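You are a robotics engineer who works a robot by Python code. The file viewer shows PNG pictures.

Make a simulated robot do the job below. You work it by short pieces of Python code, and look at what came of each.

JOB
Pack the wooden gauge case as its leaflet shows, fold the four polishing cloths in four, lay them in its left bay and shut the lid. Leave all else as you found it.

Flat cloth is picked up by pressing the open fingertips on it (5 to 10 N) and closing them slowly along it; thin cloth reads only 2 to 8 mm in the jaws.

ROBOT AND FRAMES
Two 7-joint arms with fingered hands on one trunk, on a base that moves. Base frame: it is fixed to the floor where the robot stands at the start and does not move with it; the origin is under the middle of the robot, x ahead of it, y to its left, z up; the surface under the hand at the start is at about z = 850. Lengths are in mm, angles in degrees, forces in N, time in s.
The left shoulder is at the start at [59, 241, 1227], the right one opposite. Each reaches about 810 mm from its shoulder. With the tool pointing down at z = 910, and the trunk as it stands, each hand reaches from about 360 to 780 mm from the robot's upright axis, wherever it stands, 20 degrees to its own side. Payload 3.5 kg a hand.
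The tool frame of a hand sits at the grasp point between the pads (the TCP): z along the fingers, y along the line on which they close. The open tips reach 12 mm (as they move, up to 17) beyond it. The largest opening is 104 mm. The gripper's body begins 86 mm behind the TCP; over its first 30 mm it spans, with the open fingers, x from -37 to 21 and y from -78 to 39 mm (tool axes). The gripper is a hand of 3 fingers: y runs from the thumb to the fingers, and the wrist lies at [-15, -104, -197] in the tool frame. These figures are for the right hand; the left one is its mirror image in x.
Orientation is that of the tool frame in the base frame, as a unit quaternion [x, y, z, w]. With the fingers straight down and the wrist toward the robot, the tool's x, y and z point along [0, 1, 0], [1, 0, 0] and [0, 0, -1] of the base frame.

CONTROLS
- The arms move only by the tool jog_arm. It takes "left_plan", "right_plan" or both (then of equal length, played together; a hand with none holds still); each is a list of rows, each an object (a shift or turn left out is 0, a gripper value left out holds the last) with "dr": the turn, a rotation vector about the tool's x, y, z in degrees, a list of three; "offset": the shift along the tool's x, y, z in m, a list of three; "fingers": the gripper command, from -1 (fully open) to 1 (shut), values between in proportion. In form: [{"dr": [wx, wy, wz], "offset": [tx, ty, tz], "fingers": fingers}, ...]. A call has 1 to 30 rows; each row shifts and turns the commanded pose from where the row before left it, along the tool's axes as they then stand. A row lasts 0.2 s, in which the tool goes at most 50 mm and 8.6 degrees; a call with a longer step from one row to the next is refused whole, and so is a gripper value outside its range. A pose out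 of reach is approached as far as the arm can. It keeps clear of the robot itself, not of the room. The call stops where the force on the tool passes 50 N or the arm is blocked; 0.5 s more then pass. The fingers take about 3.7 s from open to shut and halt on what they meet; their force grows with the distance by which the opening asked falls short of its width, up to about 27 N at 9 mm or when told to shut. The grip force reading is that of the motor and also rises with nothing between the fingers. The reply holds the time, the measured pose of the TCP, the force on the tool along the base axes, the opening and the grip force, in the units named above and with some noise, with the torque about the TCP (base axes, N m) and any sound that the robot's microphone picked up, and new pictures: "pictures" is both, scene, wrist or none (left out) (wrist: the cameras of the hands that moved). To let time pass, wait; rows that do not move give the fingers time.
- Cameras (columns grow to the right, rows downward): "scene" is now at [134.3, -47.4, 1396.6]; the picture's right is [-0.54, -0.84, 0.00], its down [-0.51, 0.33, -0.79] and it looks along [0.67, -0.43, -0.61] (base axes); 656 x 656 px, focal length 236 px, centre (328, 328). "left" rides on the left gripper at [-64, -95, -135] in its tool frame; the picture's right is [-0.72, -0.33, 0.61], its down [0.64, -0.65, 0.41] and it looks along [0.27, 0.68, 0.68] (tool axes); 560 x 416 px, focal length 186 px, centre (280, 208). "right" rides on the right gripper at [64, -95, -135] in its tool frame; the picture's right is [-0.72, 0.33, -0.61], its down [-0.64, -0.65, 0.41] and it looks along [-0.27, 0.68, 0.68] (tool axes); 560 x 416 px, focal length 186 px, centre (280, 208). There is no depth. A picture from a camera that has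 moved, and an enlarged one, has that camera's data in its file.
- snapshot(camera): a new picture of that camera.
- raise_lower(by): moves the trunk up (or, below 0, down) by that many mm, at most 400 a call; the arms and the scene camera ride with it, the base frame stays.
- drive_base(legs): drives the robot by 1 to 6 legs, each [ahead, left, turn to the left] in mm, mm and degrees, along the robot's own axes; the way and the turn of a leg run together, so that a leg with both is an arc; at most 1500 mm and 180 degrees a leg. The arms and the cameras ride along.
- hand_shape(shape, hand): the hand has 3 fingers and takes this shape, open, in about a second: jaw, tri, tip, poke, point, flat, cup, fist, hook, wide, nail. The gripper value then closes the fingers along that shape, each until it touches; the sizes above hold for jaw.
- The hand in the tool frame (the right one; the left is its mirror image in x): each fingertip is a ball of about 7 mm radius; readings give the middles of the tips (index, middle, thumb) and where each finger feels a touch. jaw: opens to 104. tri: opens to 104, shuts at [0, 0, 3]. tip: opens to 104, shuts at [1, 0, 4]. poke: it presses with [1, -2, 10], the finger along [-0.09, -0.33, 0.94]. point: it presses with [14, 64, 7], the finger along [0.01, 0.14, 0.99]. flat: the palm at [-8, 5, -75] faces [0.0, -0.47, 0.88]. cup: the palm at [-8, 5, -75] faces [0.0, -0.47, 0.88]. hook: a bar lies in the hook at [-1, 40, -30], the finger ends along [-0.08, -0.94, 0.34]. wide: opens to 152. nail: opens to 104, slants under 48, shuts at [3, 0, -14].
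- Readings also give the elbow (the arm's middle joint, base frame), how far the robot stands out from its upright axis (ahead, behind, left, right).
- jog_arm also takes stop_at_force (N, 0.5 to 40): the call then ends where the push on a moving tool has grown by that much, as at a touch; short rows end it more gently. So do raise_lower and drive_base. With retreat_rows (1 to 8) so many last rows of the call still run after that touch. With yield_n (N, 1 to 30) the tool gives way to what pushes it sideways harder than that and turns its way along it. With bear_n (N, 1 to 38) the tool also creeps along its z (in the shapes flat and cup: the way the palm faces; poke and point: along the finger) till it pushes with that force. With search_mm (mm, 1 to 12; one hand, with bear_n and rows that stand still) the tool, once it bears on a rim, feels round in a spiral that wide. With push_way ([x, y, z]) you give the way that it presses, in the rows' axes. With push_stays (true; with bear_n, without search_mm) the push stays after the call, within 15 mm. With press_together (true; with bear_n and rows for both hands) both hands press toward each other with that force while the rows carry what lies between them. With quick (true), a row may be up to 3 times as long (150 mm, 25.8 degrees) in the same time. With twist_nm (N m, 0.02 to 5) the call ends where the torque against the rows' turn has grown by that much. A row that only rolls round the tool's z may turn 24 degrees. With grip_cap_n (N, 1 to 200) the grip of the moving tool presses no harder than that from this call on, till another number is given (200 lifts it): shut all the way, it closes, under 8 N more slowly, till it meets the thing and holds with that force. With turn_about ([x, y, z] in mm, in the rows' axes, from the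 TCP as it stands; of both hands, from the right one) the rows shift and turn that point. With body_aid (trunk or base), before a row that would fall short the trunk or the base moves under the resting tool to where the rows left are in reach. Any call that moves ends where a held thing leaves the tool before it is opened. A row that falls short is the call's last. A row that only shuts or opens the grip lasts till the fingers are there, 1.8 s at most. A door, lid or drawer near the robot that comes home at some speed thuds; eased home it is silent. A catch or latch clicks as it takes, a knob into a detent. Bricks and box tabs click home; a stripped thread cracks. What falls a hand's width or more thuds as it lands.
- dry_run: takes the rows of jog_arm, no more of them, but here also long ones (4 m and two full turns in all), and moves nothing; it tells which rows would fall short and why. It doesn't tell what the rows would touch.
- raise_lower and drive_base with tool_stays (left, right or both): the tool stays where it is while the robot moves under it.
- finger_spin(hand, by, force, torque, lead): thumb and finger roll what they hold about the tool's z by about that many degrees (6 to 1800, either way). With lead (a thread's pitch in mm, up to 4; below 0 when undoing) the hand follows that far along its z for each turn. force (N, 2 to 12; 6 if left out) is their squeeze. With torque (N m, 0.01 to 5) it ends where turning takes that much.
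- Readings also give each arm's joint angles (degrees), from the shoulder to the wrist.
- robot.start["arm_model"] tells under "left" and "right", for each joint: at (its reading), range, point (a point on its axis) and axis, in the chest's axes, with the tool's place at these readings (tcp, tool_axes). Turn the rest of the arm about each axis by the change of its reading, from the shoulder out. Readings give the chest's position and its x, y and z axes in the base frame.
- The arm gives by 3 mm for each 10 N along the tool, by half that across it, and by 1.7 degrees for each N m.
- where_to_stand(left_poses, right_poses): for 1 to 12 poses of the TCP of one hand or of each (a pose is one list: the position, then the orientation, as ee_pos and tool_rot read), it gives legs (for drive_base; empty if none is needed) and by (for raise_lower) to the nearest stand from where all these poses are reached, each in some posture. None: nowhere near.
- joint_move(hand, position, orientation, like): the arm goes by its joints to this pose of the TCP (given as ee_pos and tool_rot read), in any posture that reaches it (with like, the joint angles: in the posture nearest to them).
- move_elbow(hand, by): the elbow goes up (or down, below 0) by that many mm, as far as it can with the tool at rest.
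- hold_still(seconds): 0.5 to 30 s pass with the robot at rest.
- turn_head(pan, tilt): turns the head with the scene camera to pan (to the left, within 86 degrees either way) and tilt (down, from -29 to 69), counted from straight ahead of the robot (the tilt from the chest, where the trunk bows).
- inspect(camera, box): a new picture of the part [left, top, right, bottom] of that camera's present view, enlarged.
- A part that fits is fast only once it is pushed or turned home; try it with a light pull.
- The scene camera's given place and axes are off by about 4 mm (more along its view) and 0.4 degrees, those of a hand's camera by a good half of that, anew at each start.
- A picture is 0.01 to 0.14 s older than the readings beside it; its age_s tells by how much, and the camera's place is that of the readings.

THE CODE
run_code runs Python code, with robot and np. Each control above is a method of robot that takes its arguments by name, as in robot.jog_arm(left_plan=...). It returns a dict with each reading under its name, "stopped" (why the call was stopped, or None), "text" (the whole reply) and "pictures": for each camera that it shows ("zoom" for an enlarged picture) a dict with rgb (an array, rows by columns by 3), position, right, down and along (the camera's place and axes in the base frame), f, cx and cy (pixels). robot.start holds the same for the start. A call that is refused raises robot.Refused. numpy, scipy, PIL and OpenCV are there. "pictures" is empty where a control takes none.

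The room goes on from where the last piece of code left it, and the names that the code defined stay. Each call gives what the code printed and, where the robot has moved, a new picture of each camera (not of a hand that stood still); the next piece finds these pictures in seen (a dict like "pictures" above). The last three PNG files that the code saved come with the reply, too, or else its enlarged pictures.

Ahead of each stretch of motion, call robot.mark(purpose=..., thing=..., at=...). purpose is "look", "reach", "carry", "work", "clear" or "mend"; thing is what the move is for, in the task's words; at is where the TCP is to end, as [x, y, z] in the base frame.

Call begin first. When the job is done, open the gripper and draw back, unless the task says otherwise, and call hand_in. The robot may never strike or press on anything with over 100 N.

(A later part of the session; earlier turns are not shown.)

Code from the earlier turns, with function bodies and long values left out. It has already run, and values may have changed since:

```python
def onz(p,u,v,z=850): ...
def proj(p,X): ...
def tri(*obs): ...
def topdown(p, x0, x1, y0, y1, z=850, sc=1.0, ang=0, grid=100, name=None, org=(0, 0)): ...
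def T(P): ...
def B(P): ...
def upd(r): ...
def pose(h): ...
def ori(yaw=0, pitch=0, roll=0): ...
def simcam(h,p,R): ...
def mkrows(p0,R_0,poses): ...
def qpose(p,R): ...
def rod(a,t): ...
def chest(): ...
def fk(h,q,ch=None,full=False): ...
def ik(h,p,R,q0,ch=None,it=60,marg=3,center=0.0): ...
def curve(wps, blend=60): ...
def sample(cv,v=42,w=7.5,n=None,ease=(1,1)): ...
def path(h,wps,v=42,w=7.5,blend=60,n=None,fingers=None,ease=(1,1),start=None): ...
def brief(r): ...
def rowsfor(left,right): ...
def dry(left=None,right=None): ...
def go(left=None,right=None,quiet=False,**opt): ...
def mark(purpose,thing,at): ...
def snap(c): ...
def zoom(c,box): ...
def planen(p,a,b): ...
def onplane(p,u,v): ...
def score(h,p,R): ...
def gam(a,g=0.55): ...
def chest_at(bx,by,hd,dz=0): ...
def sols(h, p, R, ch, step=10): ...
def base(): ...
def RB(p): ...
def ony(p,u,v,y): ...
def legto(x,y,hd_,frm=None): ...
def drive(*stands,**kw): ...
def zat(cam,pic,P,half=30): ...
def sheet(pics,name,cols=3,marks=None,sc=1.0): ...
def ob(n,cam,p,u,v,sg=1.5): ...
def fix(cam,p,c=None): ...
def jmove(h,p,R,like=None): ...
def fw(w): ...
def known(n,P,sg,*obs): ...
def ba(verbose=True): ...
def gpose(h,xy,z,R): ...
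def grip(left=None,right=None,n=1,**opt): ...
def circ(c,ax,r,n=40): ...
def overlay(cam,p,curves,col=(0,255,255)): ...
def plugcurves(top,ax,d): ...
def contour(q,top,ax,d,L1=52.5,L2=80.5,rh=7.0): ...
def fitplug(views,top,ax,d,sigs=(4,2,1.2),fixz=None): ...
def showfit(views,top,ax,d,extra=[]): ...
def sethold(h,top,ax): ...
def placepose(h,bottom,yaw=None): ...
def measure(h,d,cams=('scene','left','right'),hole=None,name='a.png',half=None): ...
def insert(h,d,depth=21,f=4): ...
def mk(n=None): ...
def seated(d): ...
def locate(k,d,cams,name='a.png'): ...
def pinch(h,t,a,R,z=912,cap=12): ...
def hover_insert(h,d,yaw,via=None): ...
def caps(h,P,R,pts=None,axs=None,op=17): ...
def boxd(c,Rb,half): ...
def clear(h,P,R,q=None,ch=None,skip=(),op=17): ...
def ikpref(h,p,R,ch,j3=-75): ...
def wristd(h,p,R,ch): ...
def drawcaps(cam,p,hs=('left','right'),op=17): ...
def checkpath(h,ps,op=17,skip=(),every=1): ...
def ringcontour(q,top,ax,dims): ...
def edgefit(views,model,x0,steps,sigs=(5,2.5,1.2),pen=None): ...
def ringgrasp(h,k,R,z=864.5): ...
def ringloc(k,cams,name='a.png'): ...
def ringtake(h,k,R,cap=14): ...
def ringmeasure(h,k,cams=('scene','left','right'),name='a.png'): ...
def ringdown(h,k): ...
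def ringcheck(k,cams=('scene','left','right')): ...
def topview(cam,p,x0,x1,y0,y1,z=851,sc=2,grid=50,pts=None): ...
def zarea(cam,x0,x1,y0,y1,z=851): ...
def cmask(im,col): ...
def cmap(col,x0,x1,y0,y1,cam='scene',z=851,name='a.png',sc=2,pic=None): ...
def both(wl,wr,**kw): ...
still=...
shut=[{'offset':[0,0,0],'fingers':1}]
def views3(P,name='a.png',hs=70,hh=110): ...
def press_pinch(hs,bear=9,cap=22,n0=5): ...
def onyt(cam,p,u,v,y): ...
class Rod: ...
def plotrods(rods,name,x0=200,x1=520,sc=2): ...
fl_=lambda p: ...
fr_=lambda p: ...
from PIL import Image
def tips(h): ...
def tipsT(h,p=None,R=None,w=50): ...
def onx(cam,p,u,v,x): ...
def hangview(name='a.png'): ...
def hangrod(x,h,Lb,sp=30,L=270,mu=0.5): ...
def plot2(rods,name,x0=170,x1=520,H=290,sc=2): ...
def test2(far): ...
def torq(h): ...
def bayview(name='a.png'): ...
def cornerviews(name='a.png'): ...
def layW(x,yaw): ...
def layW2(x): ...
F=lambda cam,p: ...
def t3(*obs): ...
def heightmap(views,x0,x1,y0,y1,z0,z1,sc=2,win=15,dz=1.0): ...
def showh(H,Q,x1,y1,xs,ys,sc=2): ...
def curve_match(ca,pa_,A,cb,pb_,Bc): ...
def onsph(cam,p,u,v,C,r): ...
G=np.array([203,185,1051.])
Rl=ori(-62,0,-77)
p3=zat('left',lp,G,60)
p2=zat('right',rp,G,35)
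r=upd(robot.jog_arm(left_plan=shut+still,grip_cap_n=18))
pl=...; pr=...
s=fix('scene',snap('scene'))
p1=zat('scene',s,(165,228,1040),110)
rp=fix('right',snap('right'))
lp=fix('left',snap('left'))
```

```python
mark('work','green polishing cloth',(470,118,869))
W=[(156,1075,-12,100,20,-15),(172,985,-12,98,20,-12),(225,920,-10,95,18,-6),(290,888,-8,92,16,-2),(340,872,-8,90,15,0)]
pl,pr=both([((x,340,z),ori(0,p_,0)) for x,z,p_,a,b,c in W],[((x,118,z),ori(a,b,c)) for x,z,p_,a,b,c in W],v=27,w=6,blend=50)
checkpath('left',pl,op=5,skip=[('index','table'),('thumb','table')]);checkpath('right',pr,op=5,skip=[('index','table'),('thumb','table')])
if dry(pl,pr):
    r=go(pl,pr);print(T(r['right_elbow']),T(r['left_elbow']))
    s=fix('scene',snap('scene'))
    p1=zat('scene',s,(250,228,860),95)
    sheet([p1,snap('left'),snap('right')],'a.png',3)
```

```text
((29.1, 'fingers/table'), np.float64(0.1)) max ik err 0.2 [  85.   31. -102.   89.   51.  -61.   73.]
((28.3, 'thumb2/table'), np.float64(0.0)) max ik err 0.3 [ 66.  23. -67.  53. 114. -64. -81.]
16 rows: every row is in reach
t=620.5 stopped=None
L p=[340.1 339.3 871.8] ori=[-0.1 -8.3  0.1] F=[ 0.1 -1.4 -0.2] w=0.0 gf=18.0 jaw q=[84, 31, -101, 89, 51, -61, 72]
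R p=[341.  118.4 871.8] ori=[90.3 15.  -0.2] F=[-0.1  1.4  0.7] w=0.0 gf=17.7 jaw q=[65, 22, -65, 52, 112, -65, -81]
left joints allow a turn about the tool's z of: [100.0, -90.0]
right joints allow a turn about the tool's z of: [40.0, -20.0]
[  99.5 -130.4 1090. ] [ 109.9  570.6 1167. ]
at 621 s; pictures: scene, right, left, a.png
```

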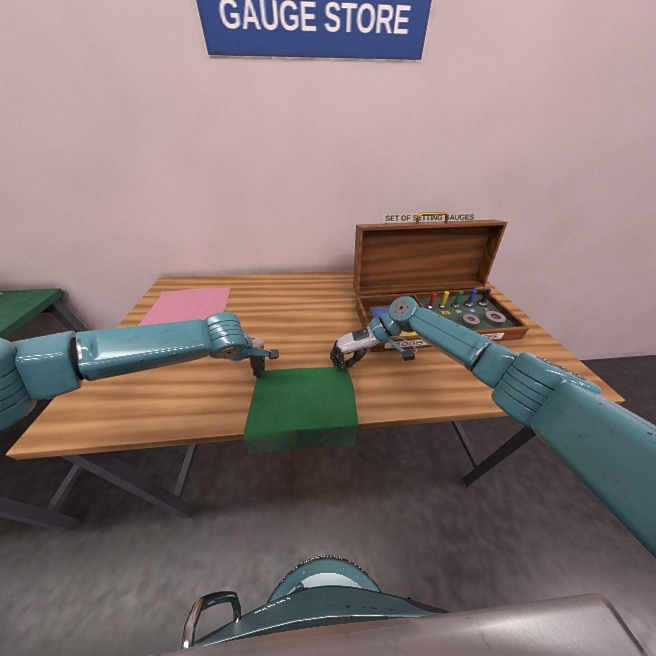

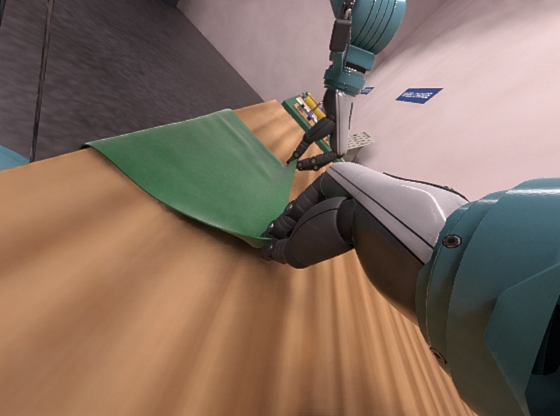

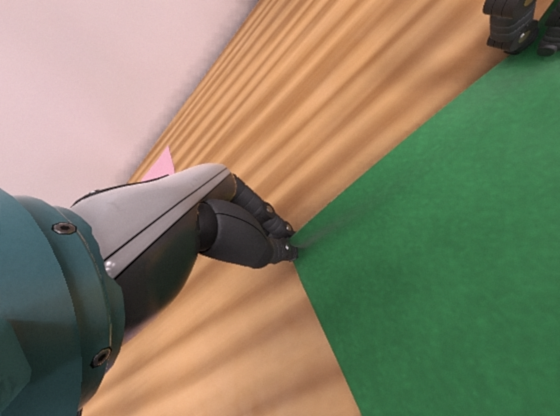

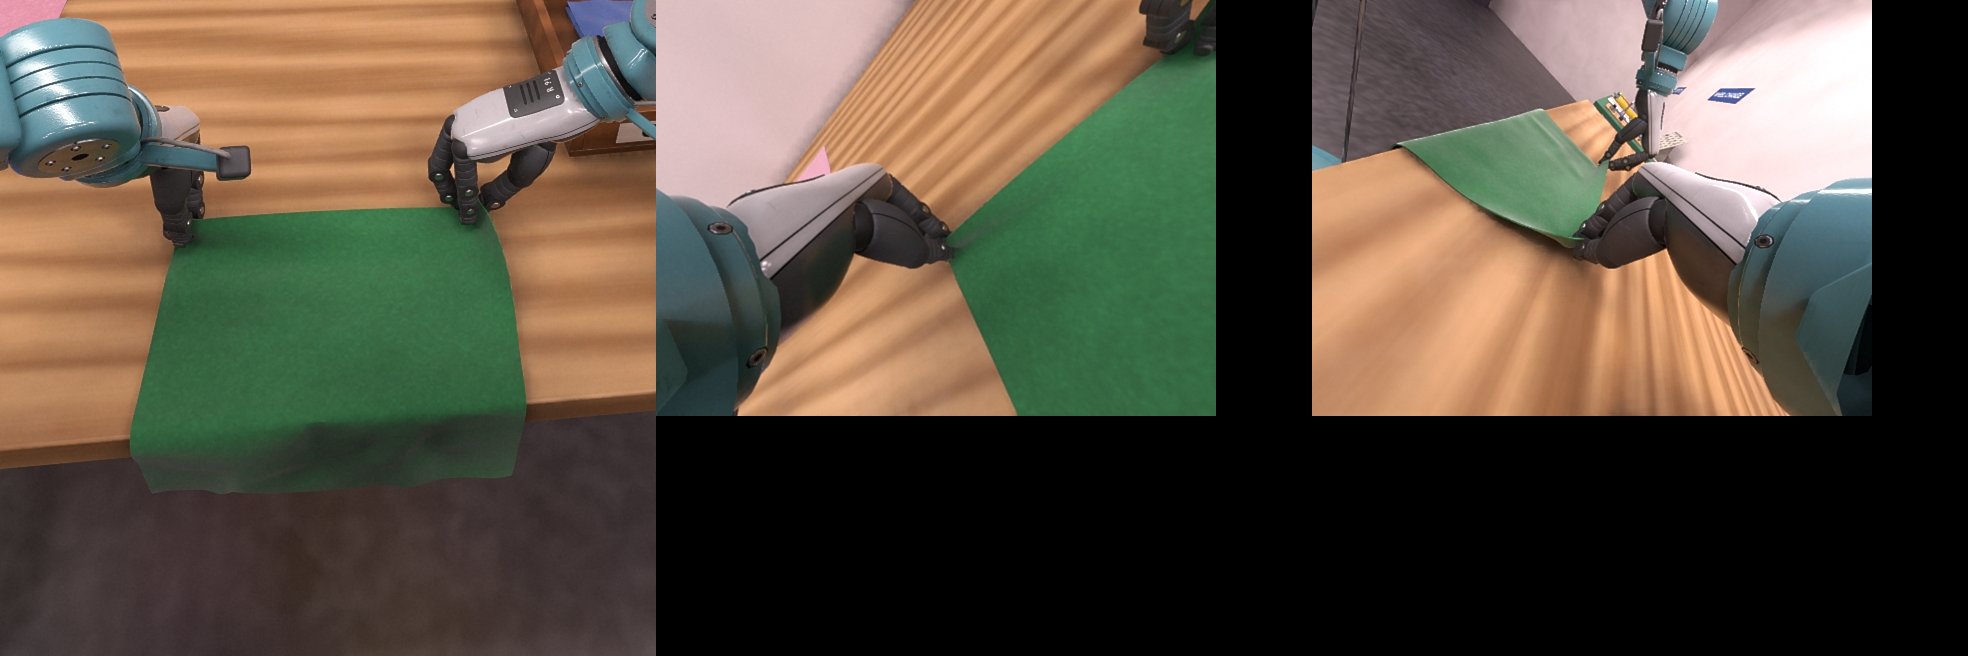

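```python
b=base();r=drive((b[0]+135,b[1]+5,0))
s=fix('scene',snap('scene'))
p1=zat('scene',s,(350,228,860),105)
sheet([p1,snap('left'),snap('right')],'a.png',3)
```

```text
t=623.8 stopped=None
L p=[469.1 342.8 871.5] ori=[-0.1 -8.2  0.1] F=[ 1.5 -1.2 -0.1] w=0.0 gf=17.9 jaw q=[84, 31, -101, 89, 51, -61, 72]
R p=[469.  122.1 871.5] ori=[90.1 15.1 -0. ] F=[0.7 1.4 0.9] w=0.0 gf=17.9 jaw q=[65, 22, -65, 52, 112, -65, -81]
base [-86.5 203.2   0.1]
at 624 s; pictures: scene, right, left, a.png
```

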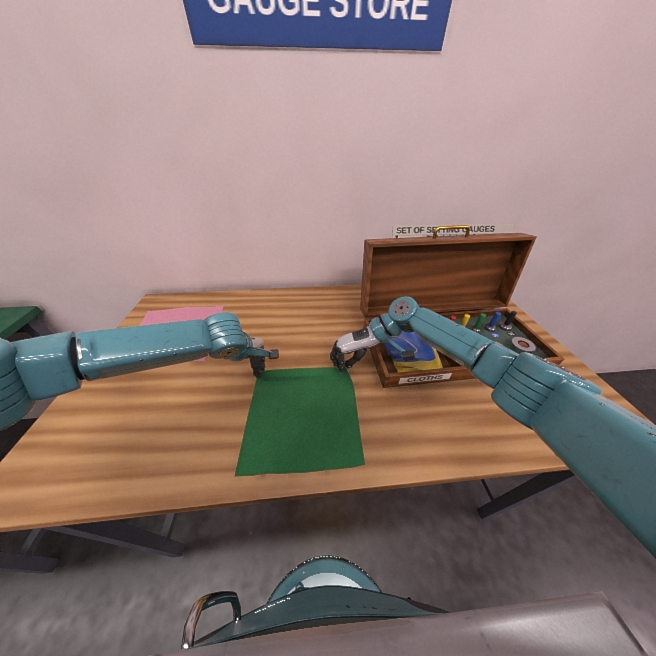

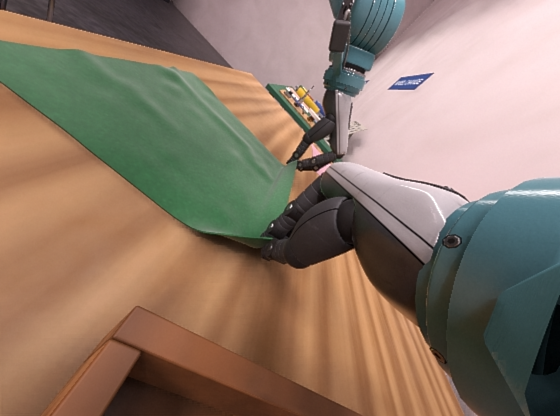

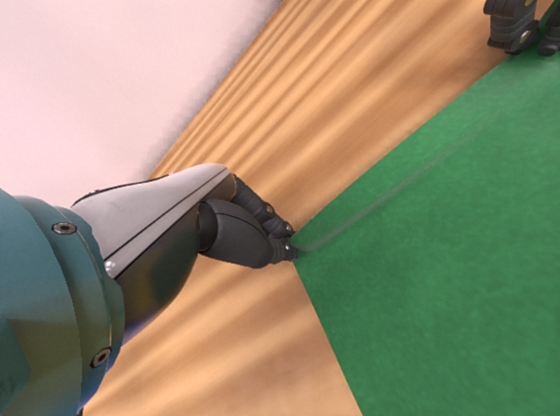

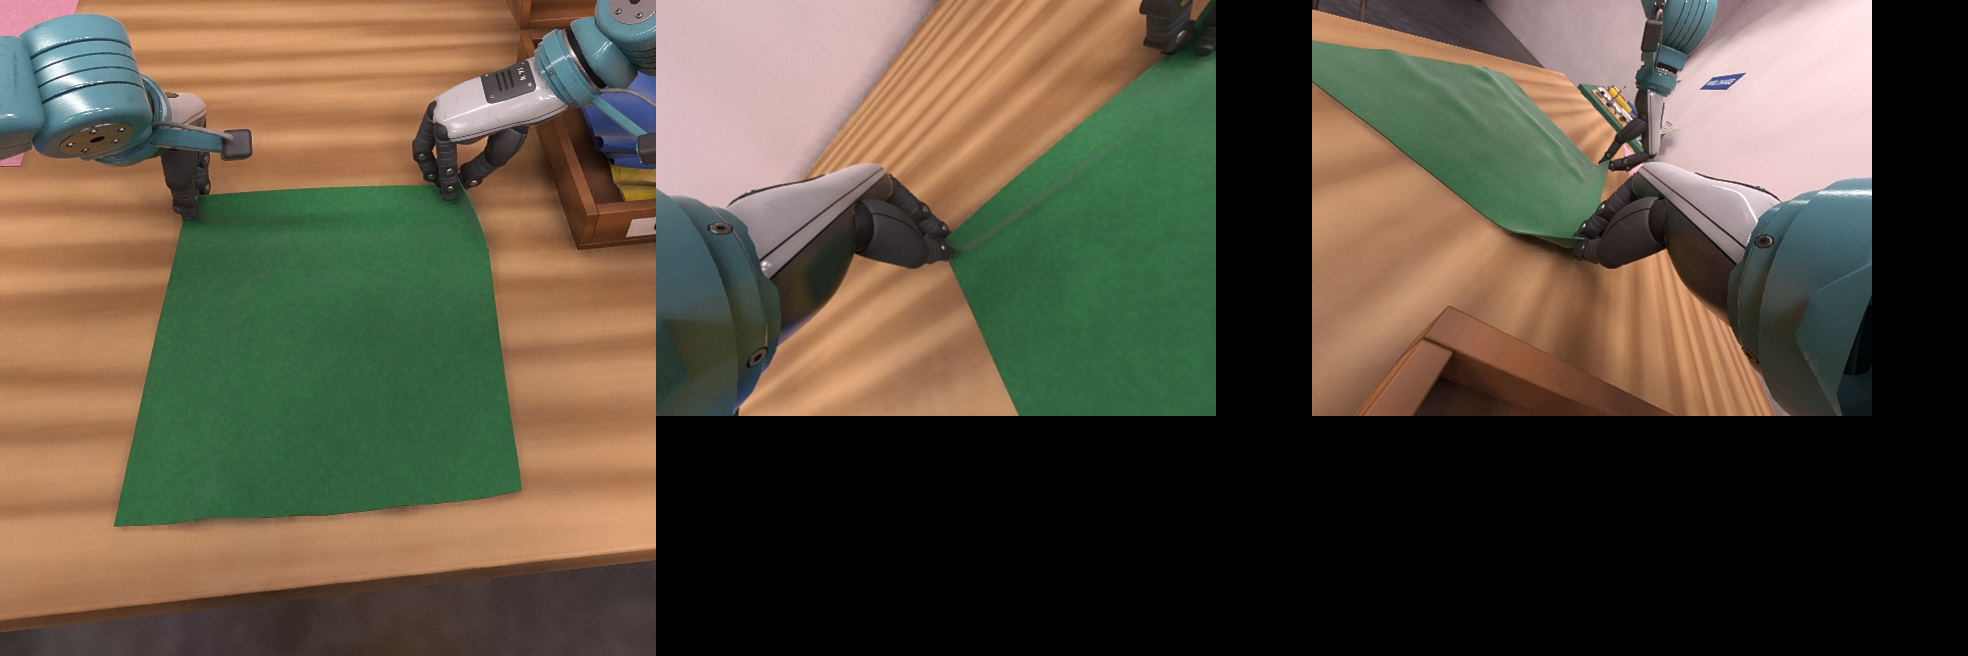

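```python
mark('reach','green polishing cloth',(362,120,900))
grip(fw(34),fw(34))
pl,pr=both([((470,344,905),ori(0,-5,0)),((410,344,925),ori(0,0,0)),((362,343,905),ori(0,0.3,0))],[((468,118,910),ori(85,10,0)),((410,118,930),ori(40,0,0)),((362,118,905),ori(0,-0.3,0))],v=28,w=8.3,blend=30)
checkpath('right',pr,op=17,skip=[('index','table'),('thumb','table')])
if dry(pl,pr): go(pl,pr,quiet=True)
C,P_,p=cmap('green',190,530,60,400)
rp=fix('right',snap('right'));lp=fix('left',snap('left'))
sheet([lp,rp],'b.png',2)
```

```text
t=625.7 stopped=None
L p=[468.3 343.  871.9] ori=[-0.2 -8.1  0.1] F=[0.8 0.7 0.5] w=33.1 gf=0.0 jaw q=[84, 31, -101, 89, 51, -62, 72]
R p=[468.3 122.3 872. ] ori=[90.1 15.  -0. ] F=[ 0.6 -0.2  0.6] w=34.6 gf=0.0 jaw q=[65, 23, -65, 53, 112, -64, -80]
left_mean force: [0.69, -0.17, 0.81]
right_mean force: [0.52, 0.23, 0.73]
left joints allow a turn about the tool's z of: [100.0, -90.0]
right joints allow a turn about the tool's z of: [40.0, -20.0]
((30.0, 'thumb2/case'), np.float64(0.0)) max ik err 0.2 [ 64.  32. -81. 120.  26. -91.  82.]
14 rows: every row is in reach
green area 60668 {'FL': [504.0, 357.0], 'FR': [489.0, 122.0], 'NL': [232.0, 365.0], 'NR': [231.0, 103.0]}
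at 629 s; pictures: scene, right, left, a.png, b.png
```

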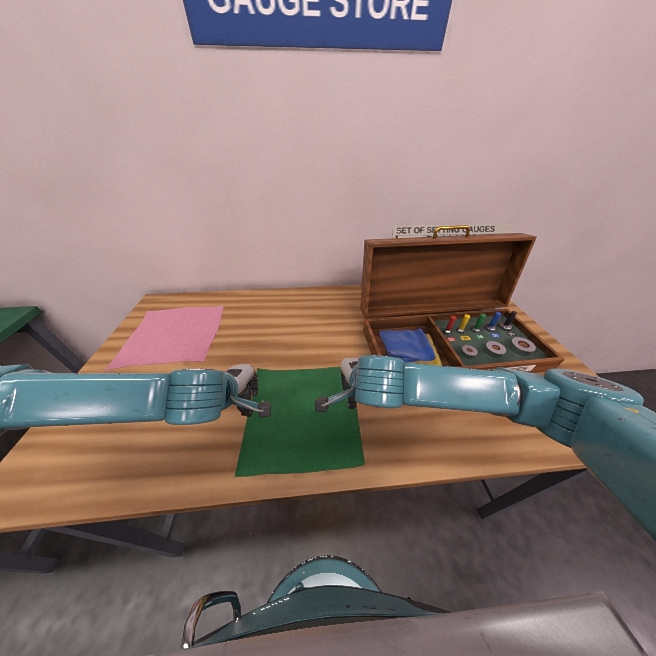

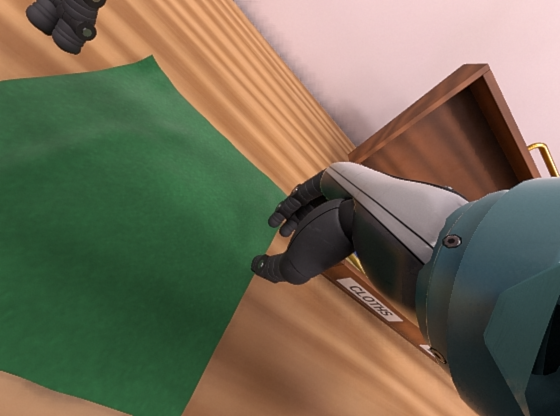

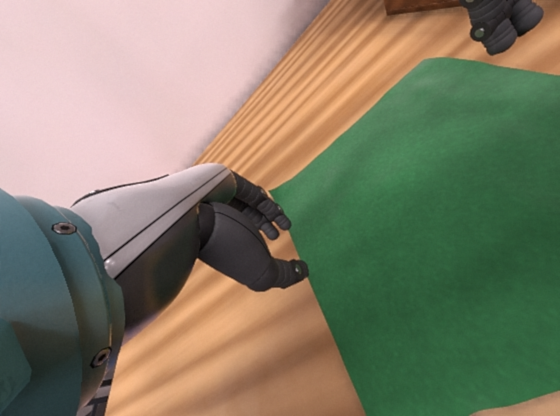

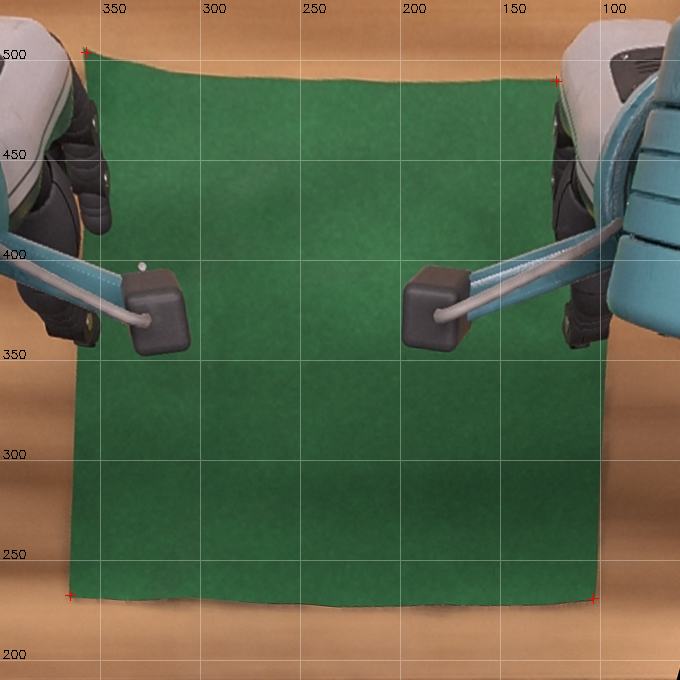

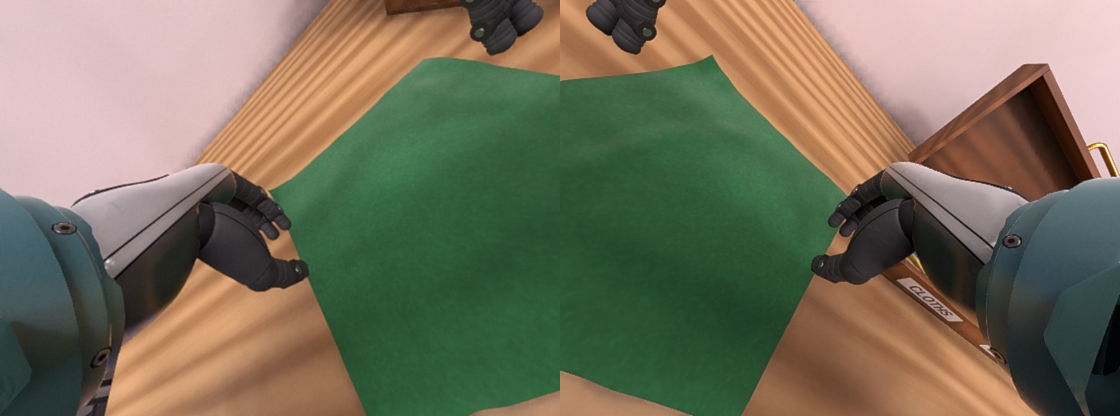

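```python
a=zat('left',lp,(488,100,852),28);b_=zat('right',rp,(485,100,852),35)
s=fix('scene',snap('scene'));c_=zat('scene',s,(485,100,852),18)
sheet([a,b_,c_],'a.png',3)
Image.fromarray(topview('left',a,440,520,60,150,852,6,10)).save('b.png')
```

```text
at 629 s; pictures: a.png, b.png
```

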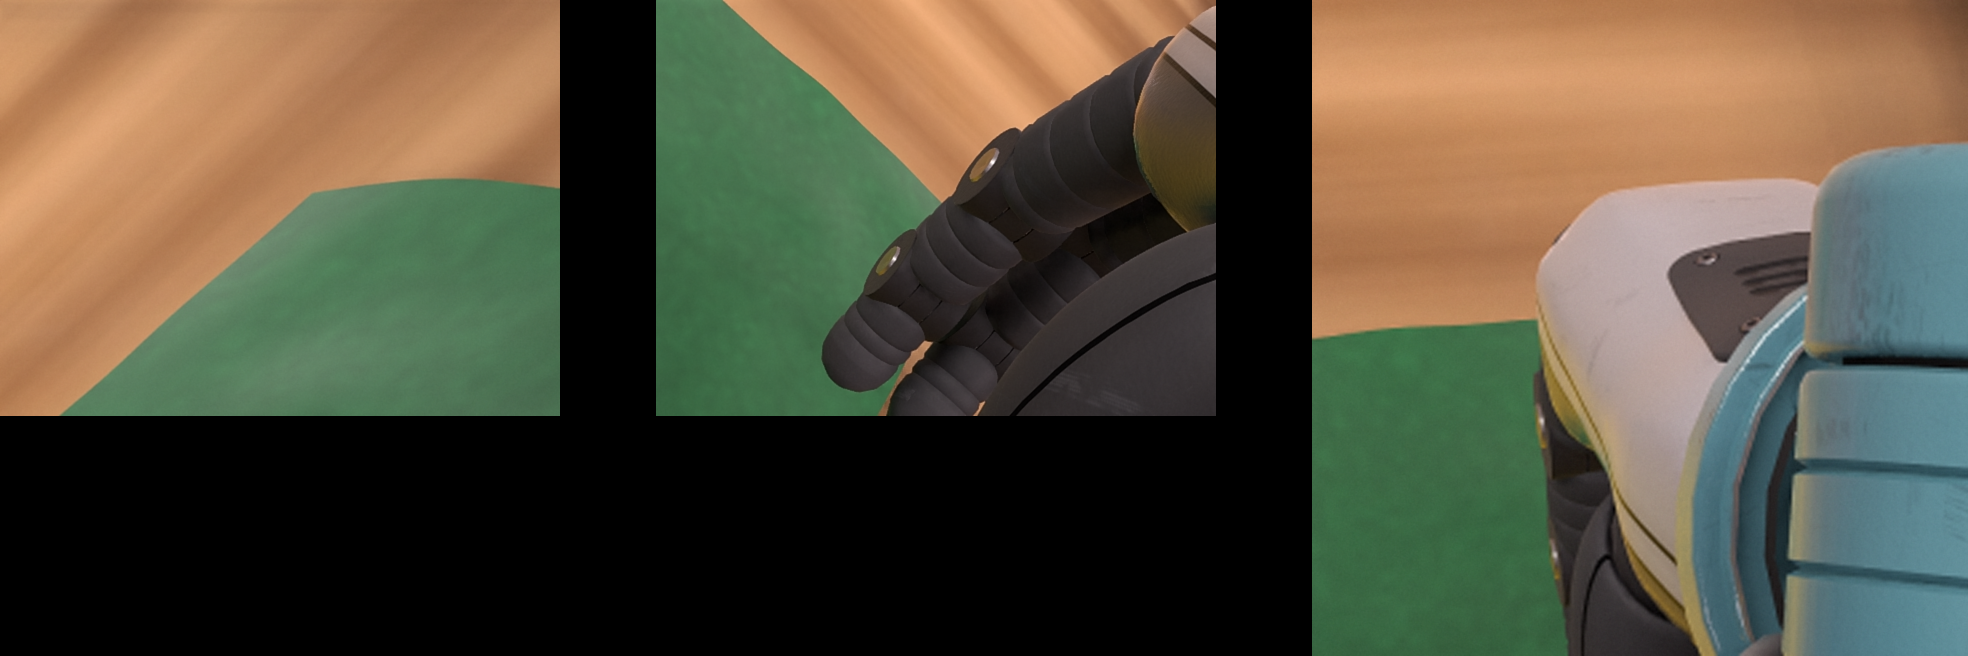

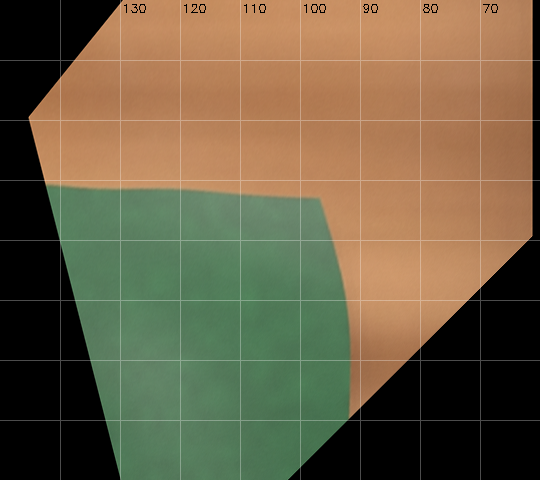

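```python
mark('work','green polishing cloth',(358,116,864))
pl,pr=both([((361.5,341,866),ori(-1,0.3,0))],[((358,116.5,866),ori(-1,-0.3,0))],v=14)
go(pl,pr,quiet=True)
r=press_pinch(['left','right'],bear=8,cap=20,n0=4)
C,P_,p=cmap('green',190,530,60,400)
sheet([zoom('left',[200,130,480,338]),zoom('right',[80,130,360,338])],'b.png',2)
```

```text
t=633.9 stopped=None
L p=[361.6 341.  862.7] ori=[-1.   0.3  0.1] F=[-0.3  1.7  6.6] w=0.0 gf=19.9 jaw q=[79, 40, -106, 119, 25, -74, 95]
R p=[357.2 117.7 862.1] ori=[-1.  -0.4  0.3] F=[-0.5  0.4  7.7] w=0.0 gf=20.5 jaw q=[58, 31, -82, 116, 19, -87, 82]
left_mean force: [0.33, 0.5, 6.99]
left_touch: [-, -, [-4.1, -12.1, 12.3]]
right_mean force: [0.38, -0.19, 7.06]
left joints allow a turn about the tool's z of: [60.0, -100.0]
right joints allow a turn about the tool's z of: [40.0, -230.0]
left [[-7.4, 4.2, 4.8], [12.1, 2.2, 4.1], [0.7, -8.5, 4.3]]
right [[5.7, -2.2, 1.8], [-12.5, -1.8, 3.2], [-1.2, -9.4, 2.9]]
green area 48436 {'FL': [479.0, 353.0], 'FR': [464.0, 120.0], 'NL': [251.0, 366.0], 'NR': [248.0, 103.0]}
at 634 s; pictures: scene, right, left, a.png, b.png
```

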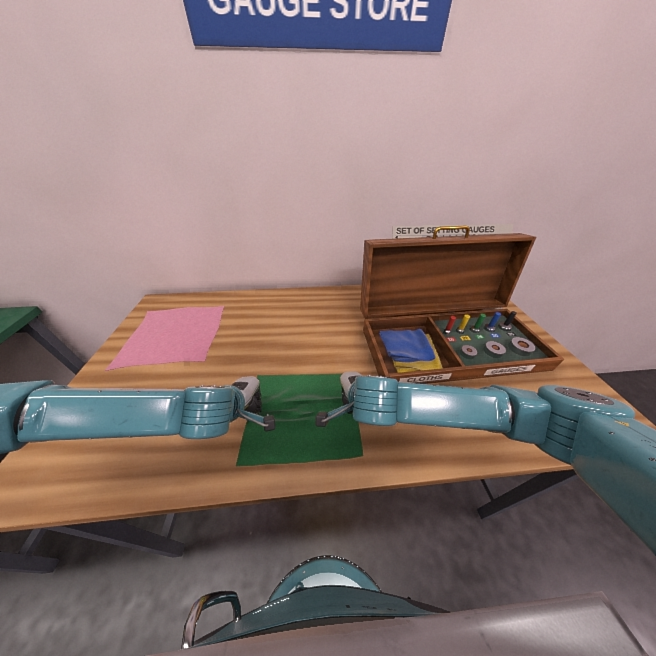

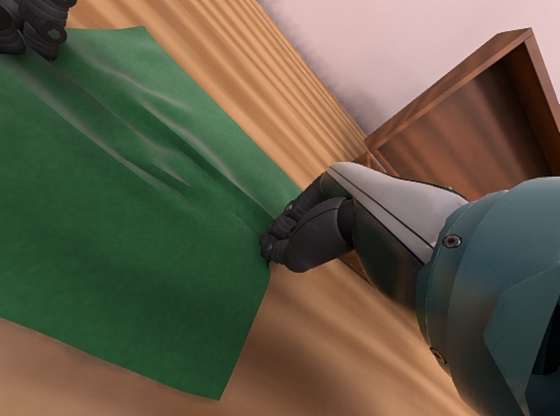

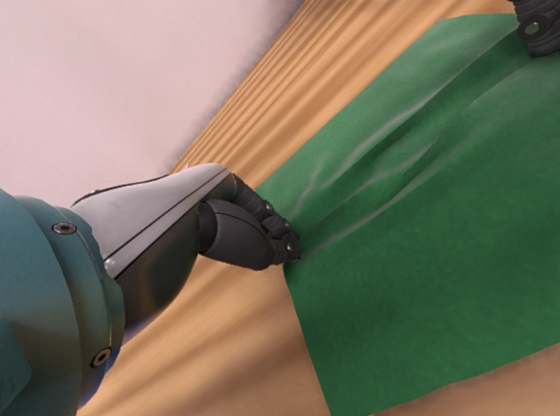

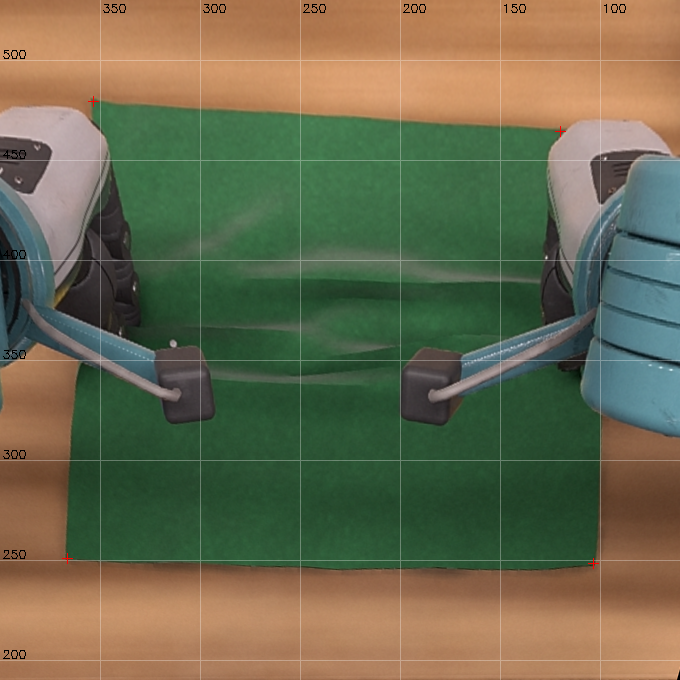

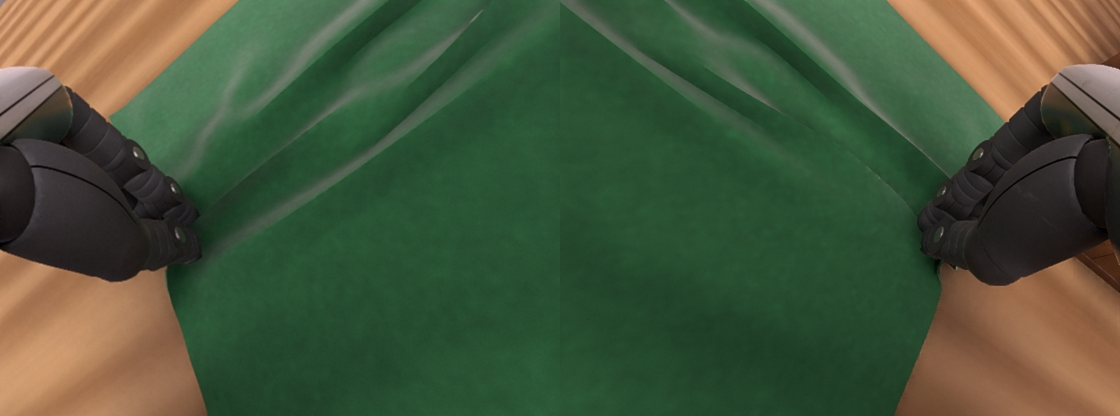

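```python
pl,pr=both([((361.5,341,912),ori(-1,0,0))],[((358,117,912),ori(-1,0,0))],v=14)
r=go(pl,pr);print(r['left_fingertips'],r['right_fingertips'])
hangview()
```

```text
t=635.5 stopped=None
L p=[361.8 341.4 908.9] ori=[-1.  -0.2  0.1] F=[ 0.3  0.3 -1.1] w=0.0 gf=19.8 jaw q=[83, 42, -102, 124, 33, -78, 92]
R p=[358.6 116.2 908.4] ori=[-1.   0.1 -0.1] F=[ 0.8 -0.3 -0.4] w=0.0 gf=20.0 jaw q=[61, 32, -78, 121, 24, -94, 81]
left joints allow a turn about the tool's z of: [60.0, -90.0]
right joints allow a turn about the tool's z of: [90.0, -240.0]
[[-7.8, 4.8, 5.1], [12.1, 2.2, 4.1], [0.7, -8.5, 4.3]] [[5.8, -1.6, 3.8], [-12.8, -0.7, 2.7], [-1.3, -6.6, 2.0]]
at 635 s; pictures: scene, right, left, a.png
```

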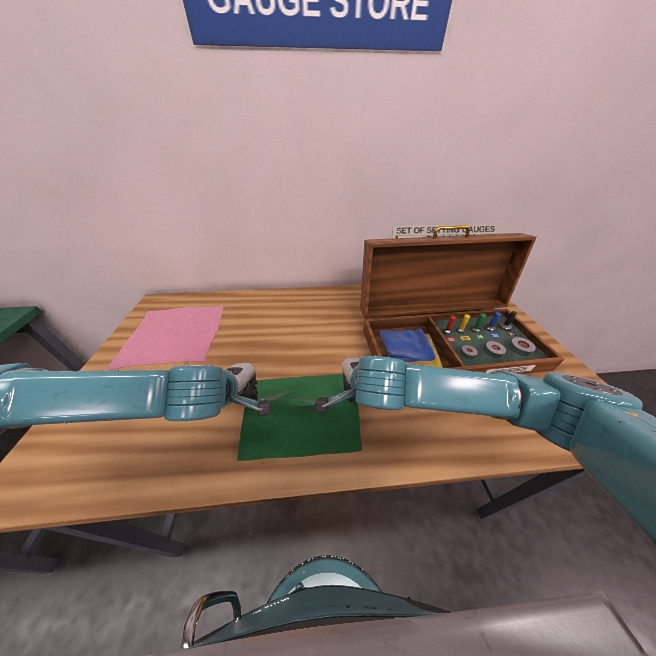

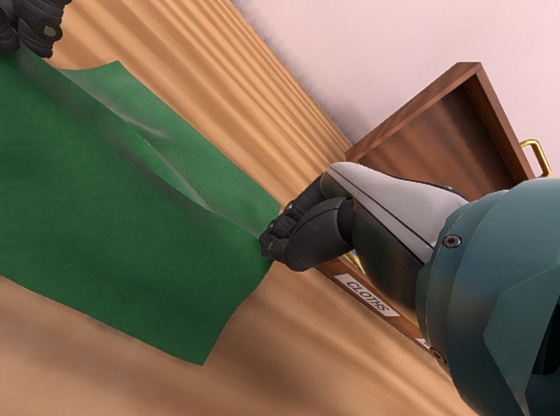

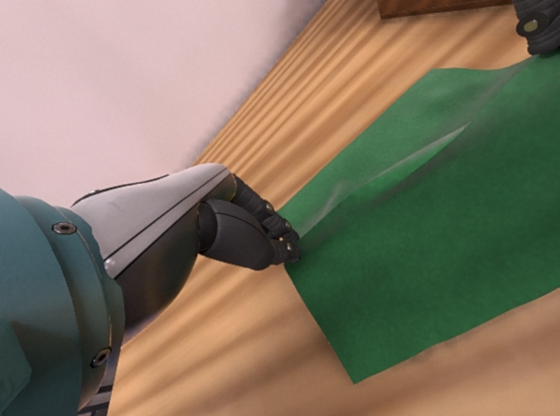

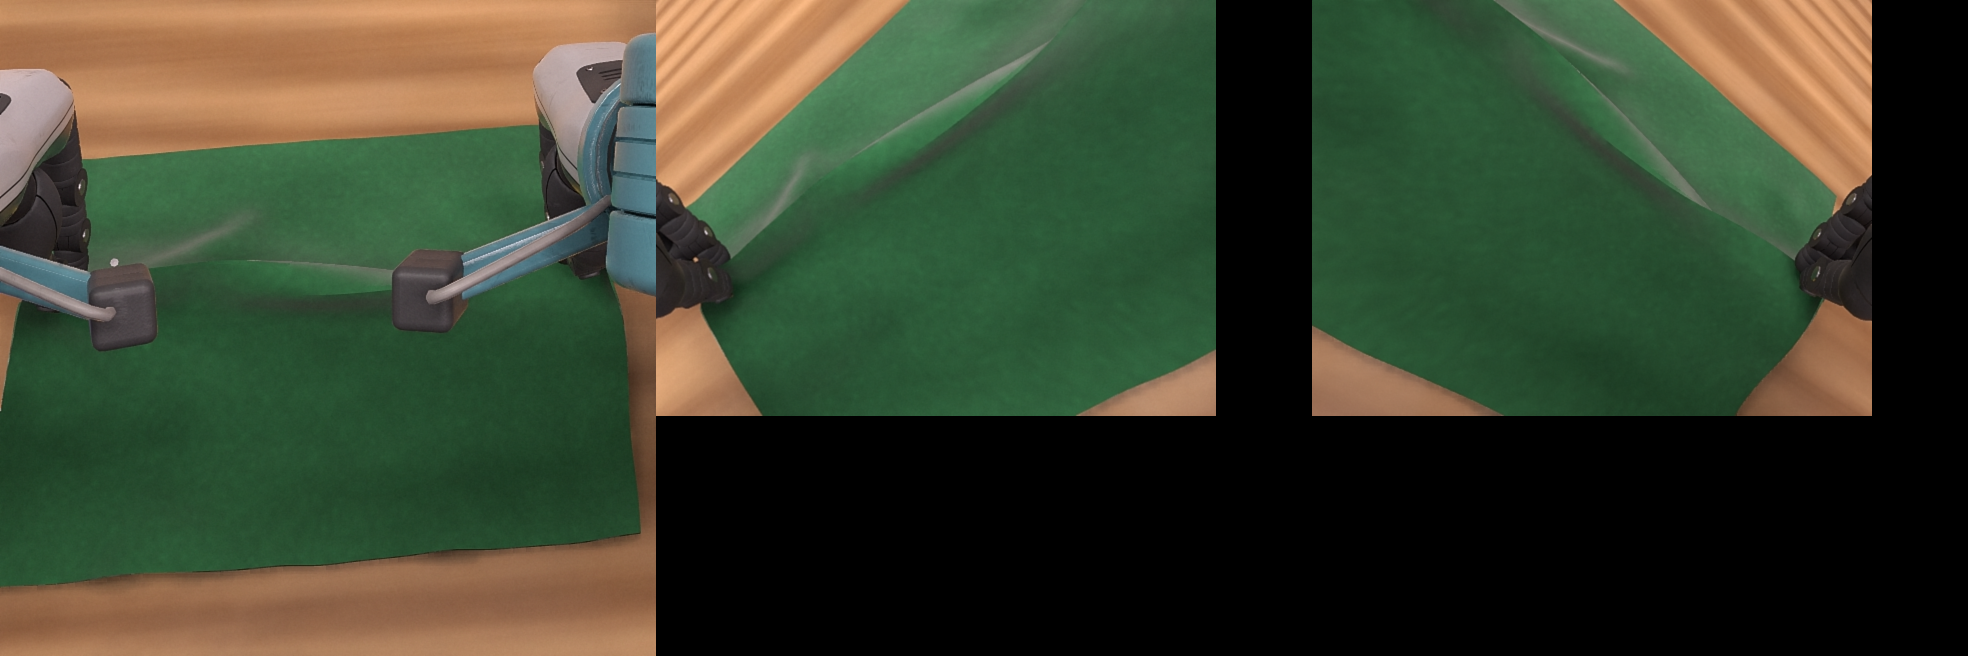

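```python
mark('work','green polishing cloth',(606,116,1002))
pl,pr=both([((364,341.5,960),ori(0,0,0)),((395,342,1003),None),((604,342,1002),None)],[((362,116,960),ori(0,0,0)),((395,115.5,1003),None),((604,115.5,1002),None)],v=27,blend=50)
checkpath('right',pr,op=5)
if dry(pl,pr): go(pl,pr)
upd(robot.hold_still(seconds=1))
hangview()
```

```text
((54.6, 'thumb/table'), np.float64(0.2)) max ik err 0.2 [ 83.   9. -67.  53.  43. -70.  43.]
14 rows: every row is in reach
t=638.6 stopped=None
L p=[ 603.7  342.5 1001.4] ori=[ 0.   0.1 -0.1] F=[-0.3 -0.   0.7] w=0.0 gf=19.6 jaw q=[93, 18, -90, 58, 61, -60, 48]
R p=[ 604.4  116.5 1000.7] ori=[ 0.2 -0.3  0.1] F=[ 0.2 -0.   0.1] w=0.0 gf=20.0 jaw q=[82, 9, -66, 52, 42, -70, 42]
left joints allow a turn about the tool's z of: [50.0, -50.0]
right joints allow a turn about the tool's z of: [40.0, -50.0]
at 640 s; pictures: scene, right, left, a.png
```

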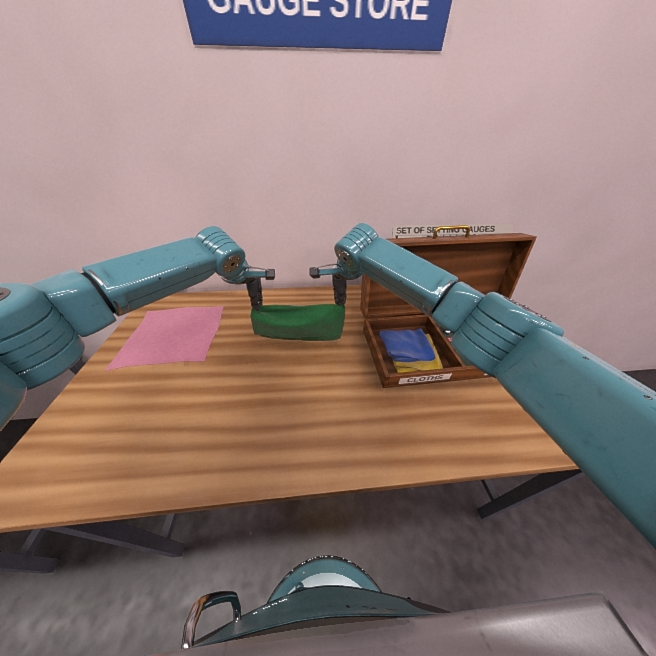

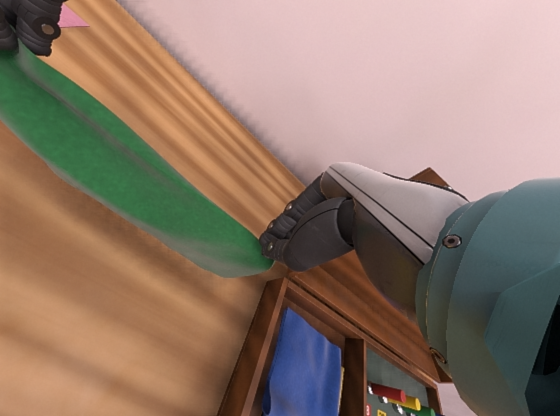

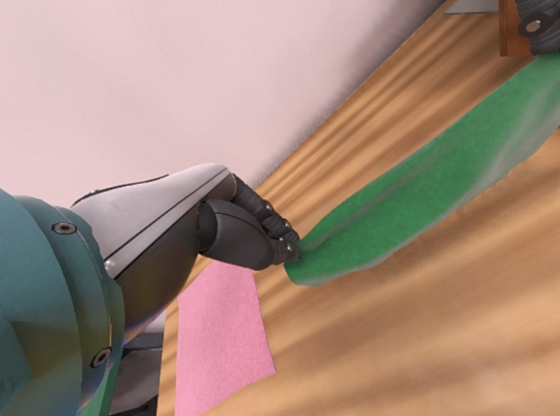

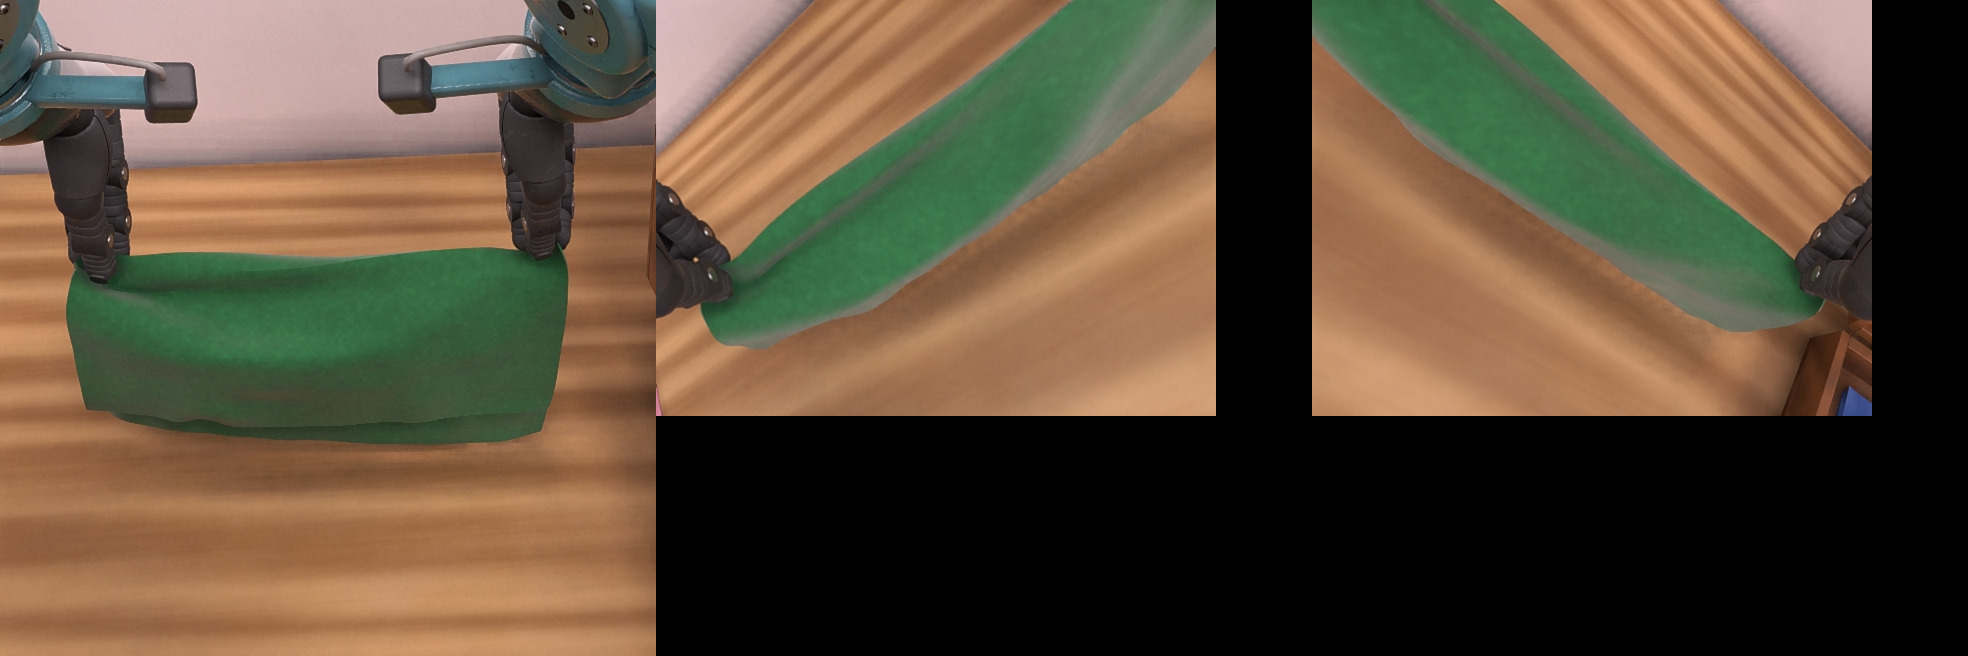

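```python
a,b_,d=hangview()
for n,uv in dict(nearL=(86,408),nearM=(320,426),nearR=(545,412),farL=(135,422),farM=(330,438),farR=(542,432)).items():
    print(n,[np.round(onx('scene',a,*uv,x),0).tolist() for x in(580,604,625)])
rp=fix('right',snap('right'));lp=fix('left',snap('left'))
s=fix('scene',snap('scene'))
sheet([zat('scene',s,(604,345,930),24),zat('scene',s,(604,112,930),24),zoom('left',[260,230,370,312]),zoom('right',[190,220,300,302])],'b.png',4)
```

```text
nearL [[580.0, 364.0, 914.0], [604.0, 372.0, 892.0], [625.0, 379.0, 872.0]]
nearM [[580.0, 238.0, 890.0], [604.0, 240.0, 867.0], [625.0, 242.0, 847.0]]
nearR [[580.0, 109.0, 891.0], [604.0, 105.0, 868.0], [625.0, 102.0, 848.0]]
farL [[580.0, 340.0, 901.0], [604.0, 346.0, 878.0], [625.0, 352.0, 859.0]]
farM [[580.0, 233.0, 880.0], [604.0, 235.0, 856.0], [625.0, 236.0, 836.0]]
farR [[580.0, 110.0, 875.0], [604.0, 106.0, 851.0], [625.0, 103.0, 830.0]]
at 640 s; pictures: a.png
```

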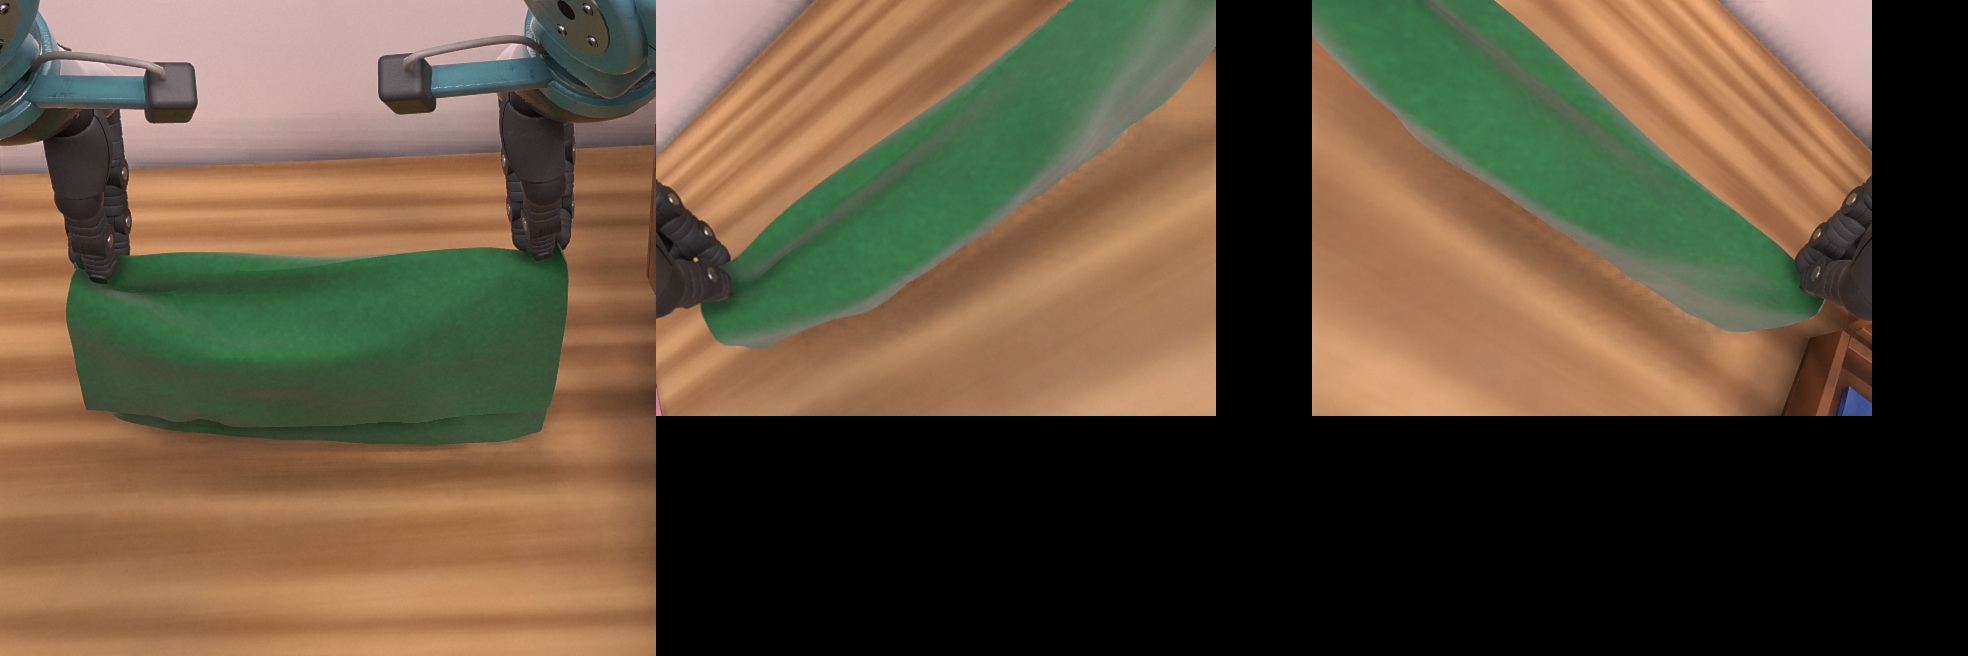

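```python
mark('work','green polishing cloth',(385,116,873))
W=[(592,982,0),(530,963,3),(475,942,10)]
pl,pr=both([((x,342,z),ori(0,p_,0)) for x,z,p_ in W],[((x,116,z),ori(0,p_,0)) for x,z,p_ in W],v=28,blend=30)
if dry(pl,pr): go(pl,pr)
a,b_,d=hangview()
```

```text
7 rows: every row is in reach
t=641.6 stopped=None
L p=[474.9 342.1 943.3] ori=[ 0.2  9.9 -0.3] F=[-0.4  1.   0.6] w=0.0 gf=20.1 jaw q=[86, 37, -99, 107, 30, -68, 86]
R p=[475.5 116.4 942.5] ori=[ 0.1 10.1 -0.1] F=[1.4 0.1 0.1] w=0.0 gf=19.8 jaw q=[66, 28, -74, 103, 20, -81, 71]
left joints allow a turn about the tool's z of: [50.0, -130.0]
right joints allow a turn about the tool's z of: [130.0, -150.0]
at 642 s; pictures: scene, right, left, a.png
```

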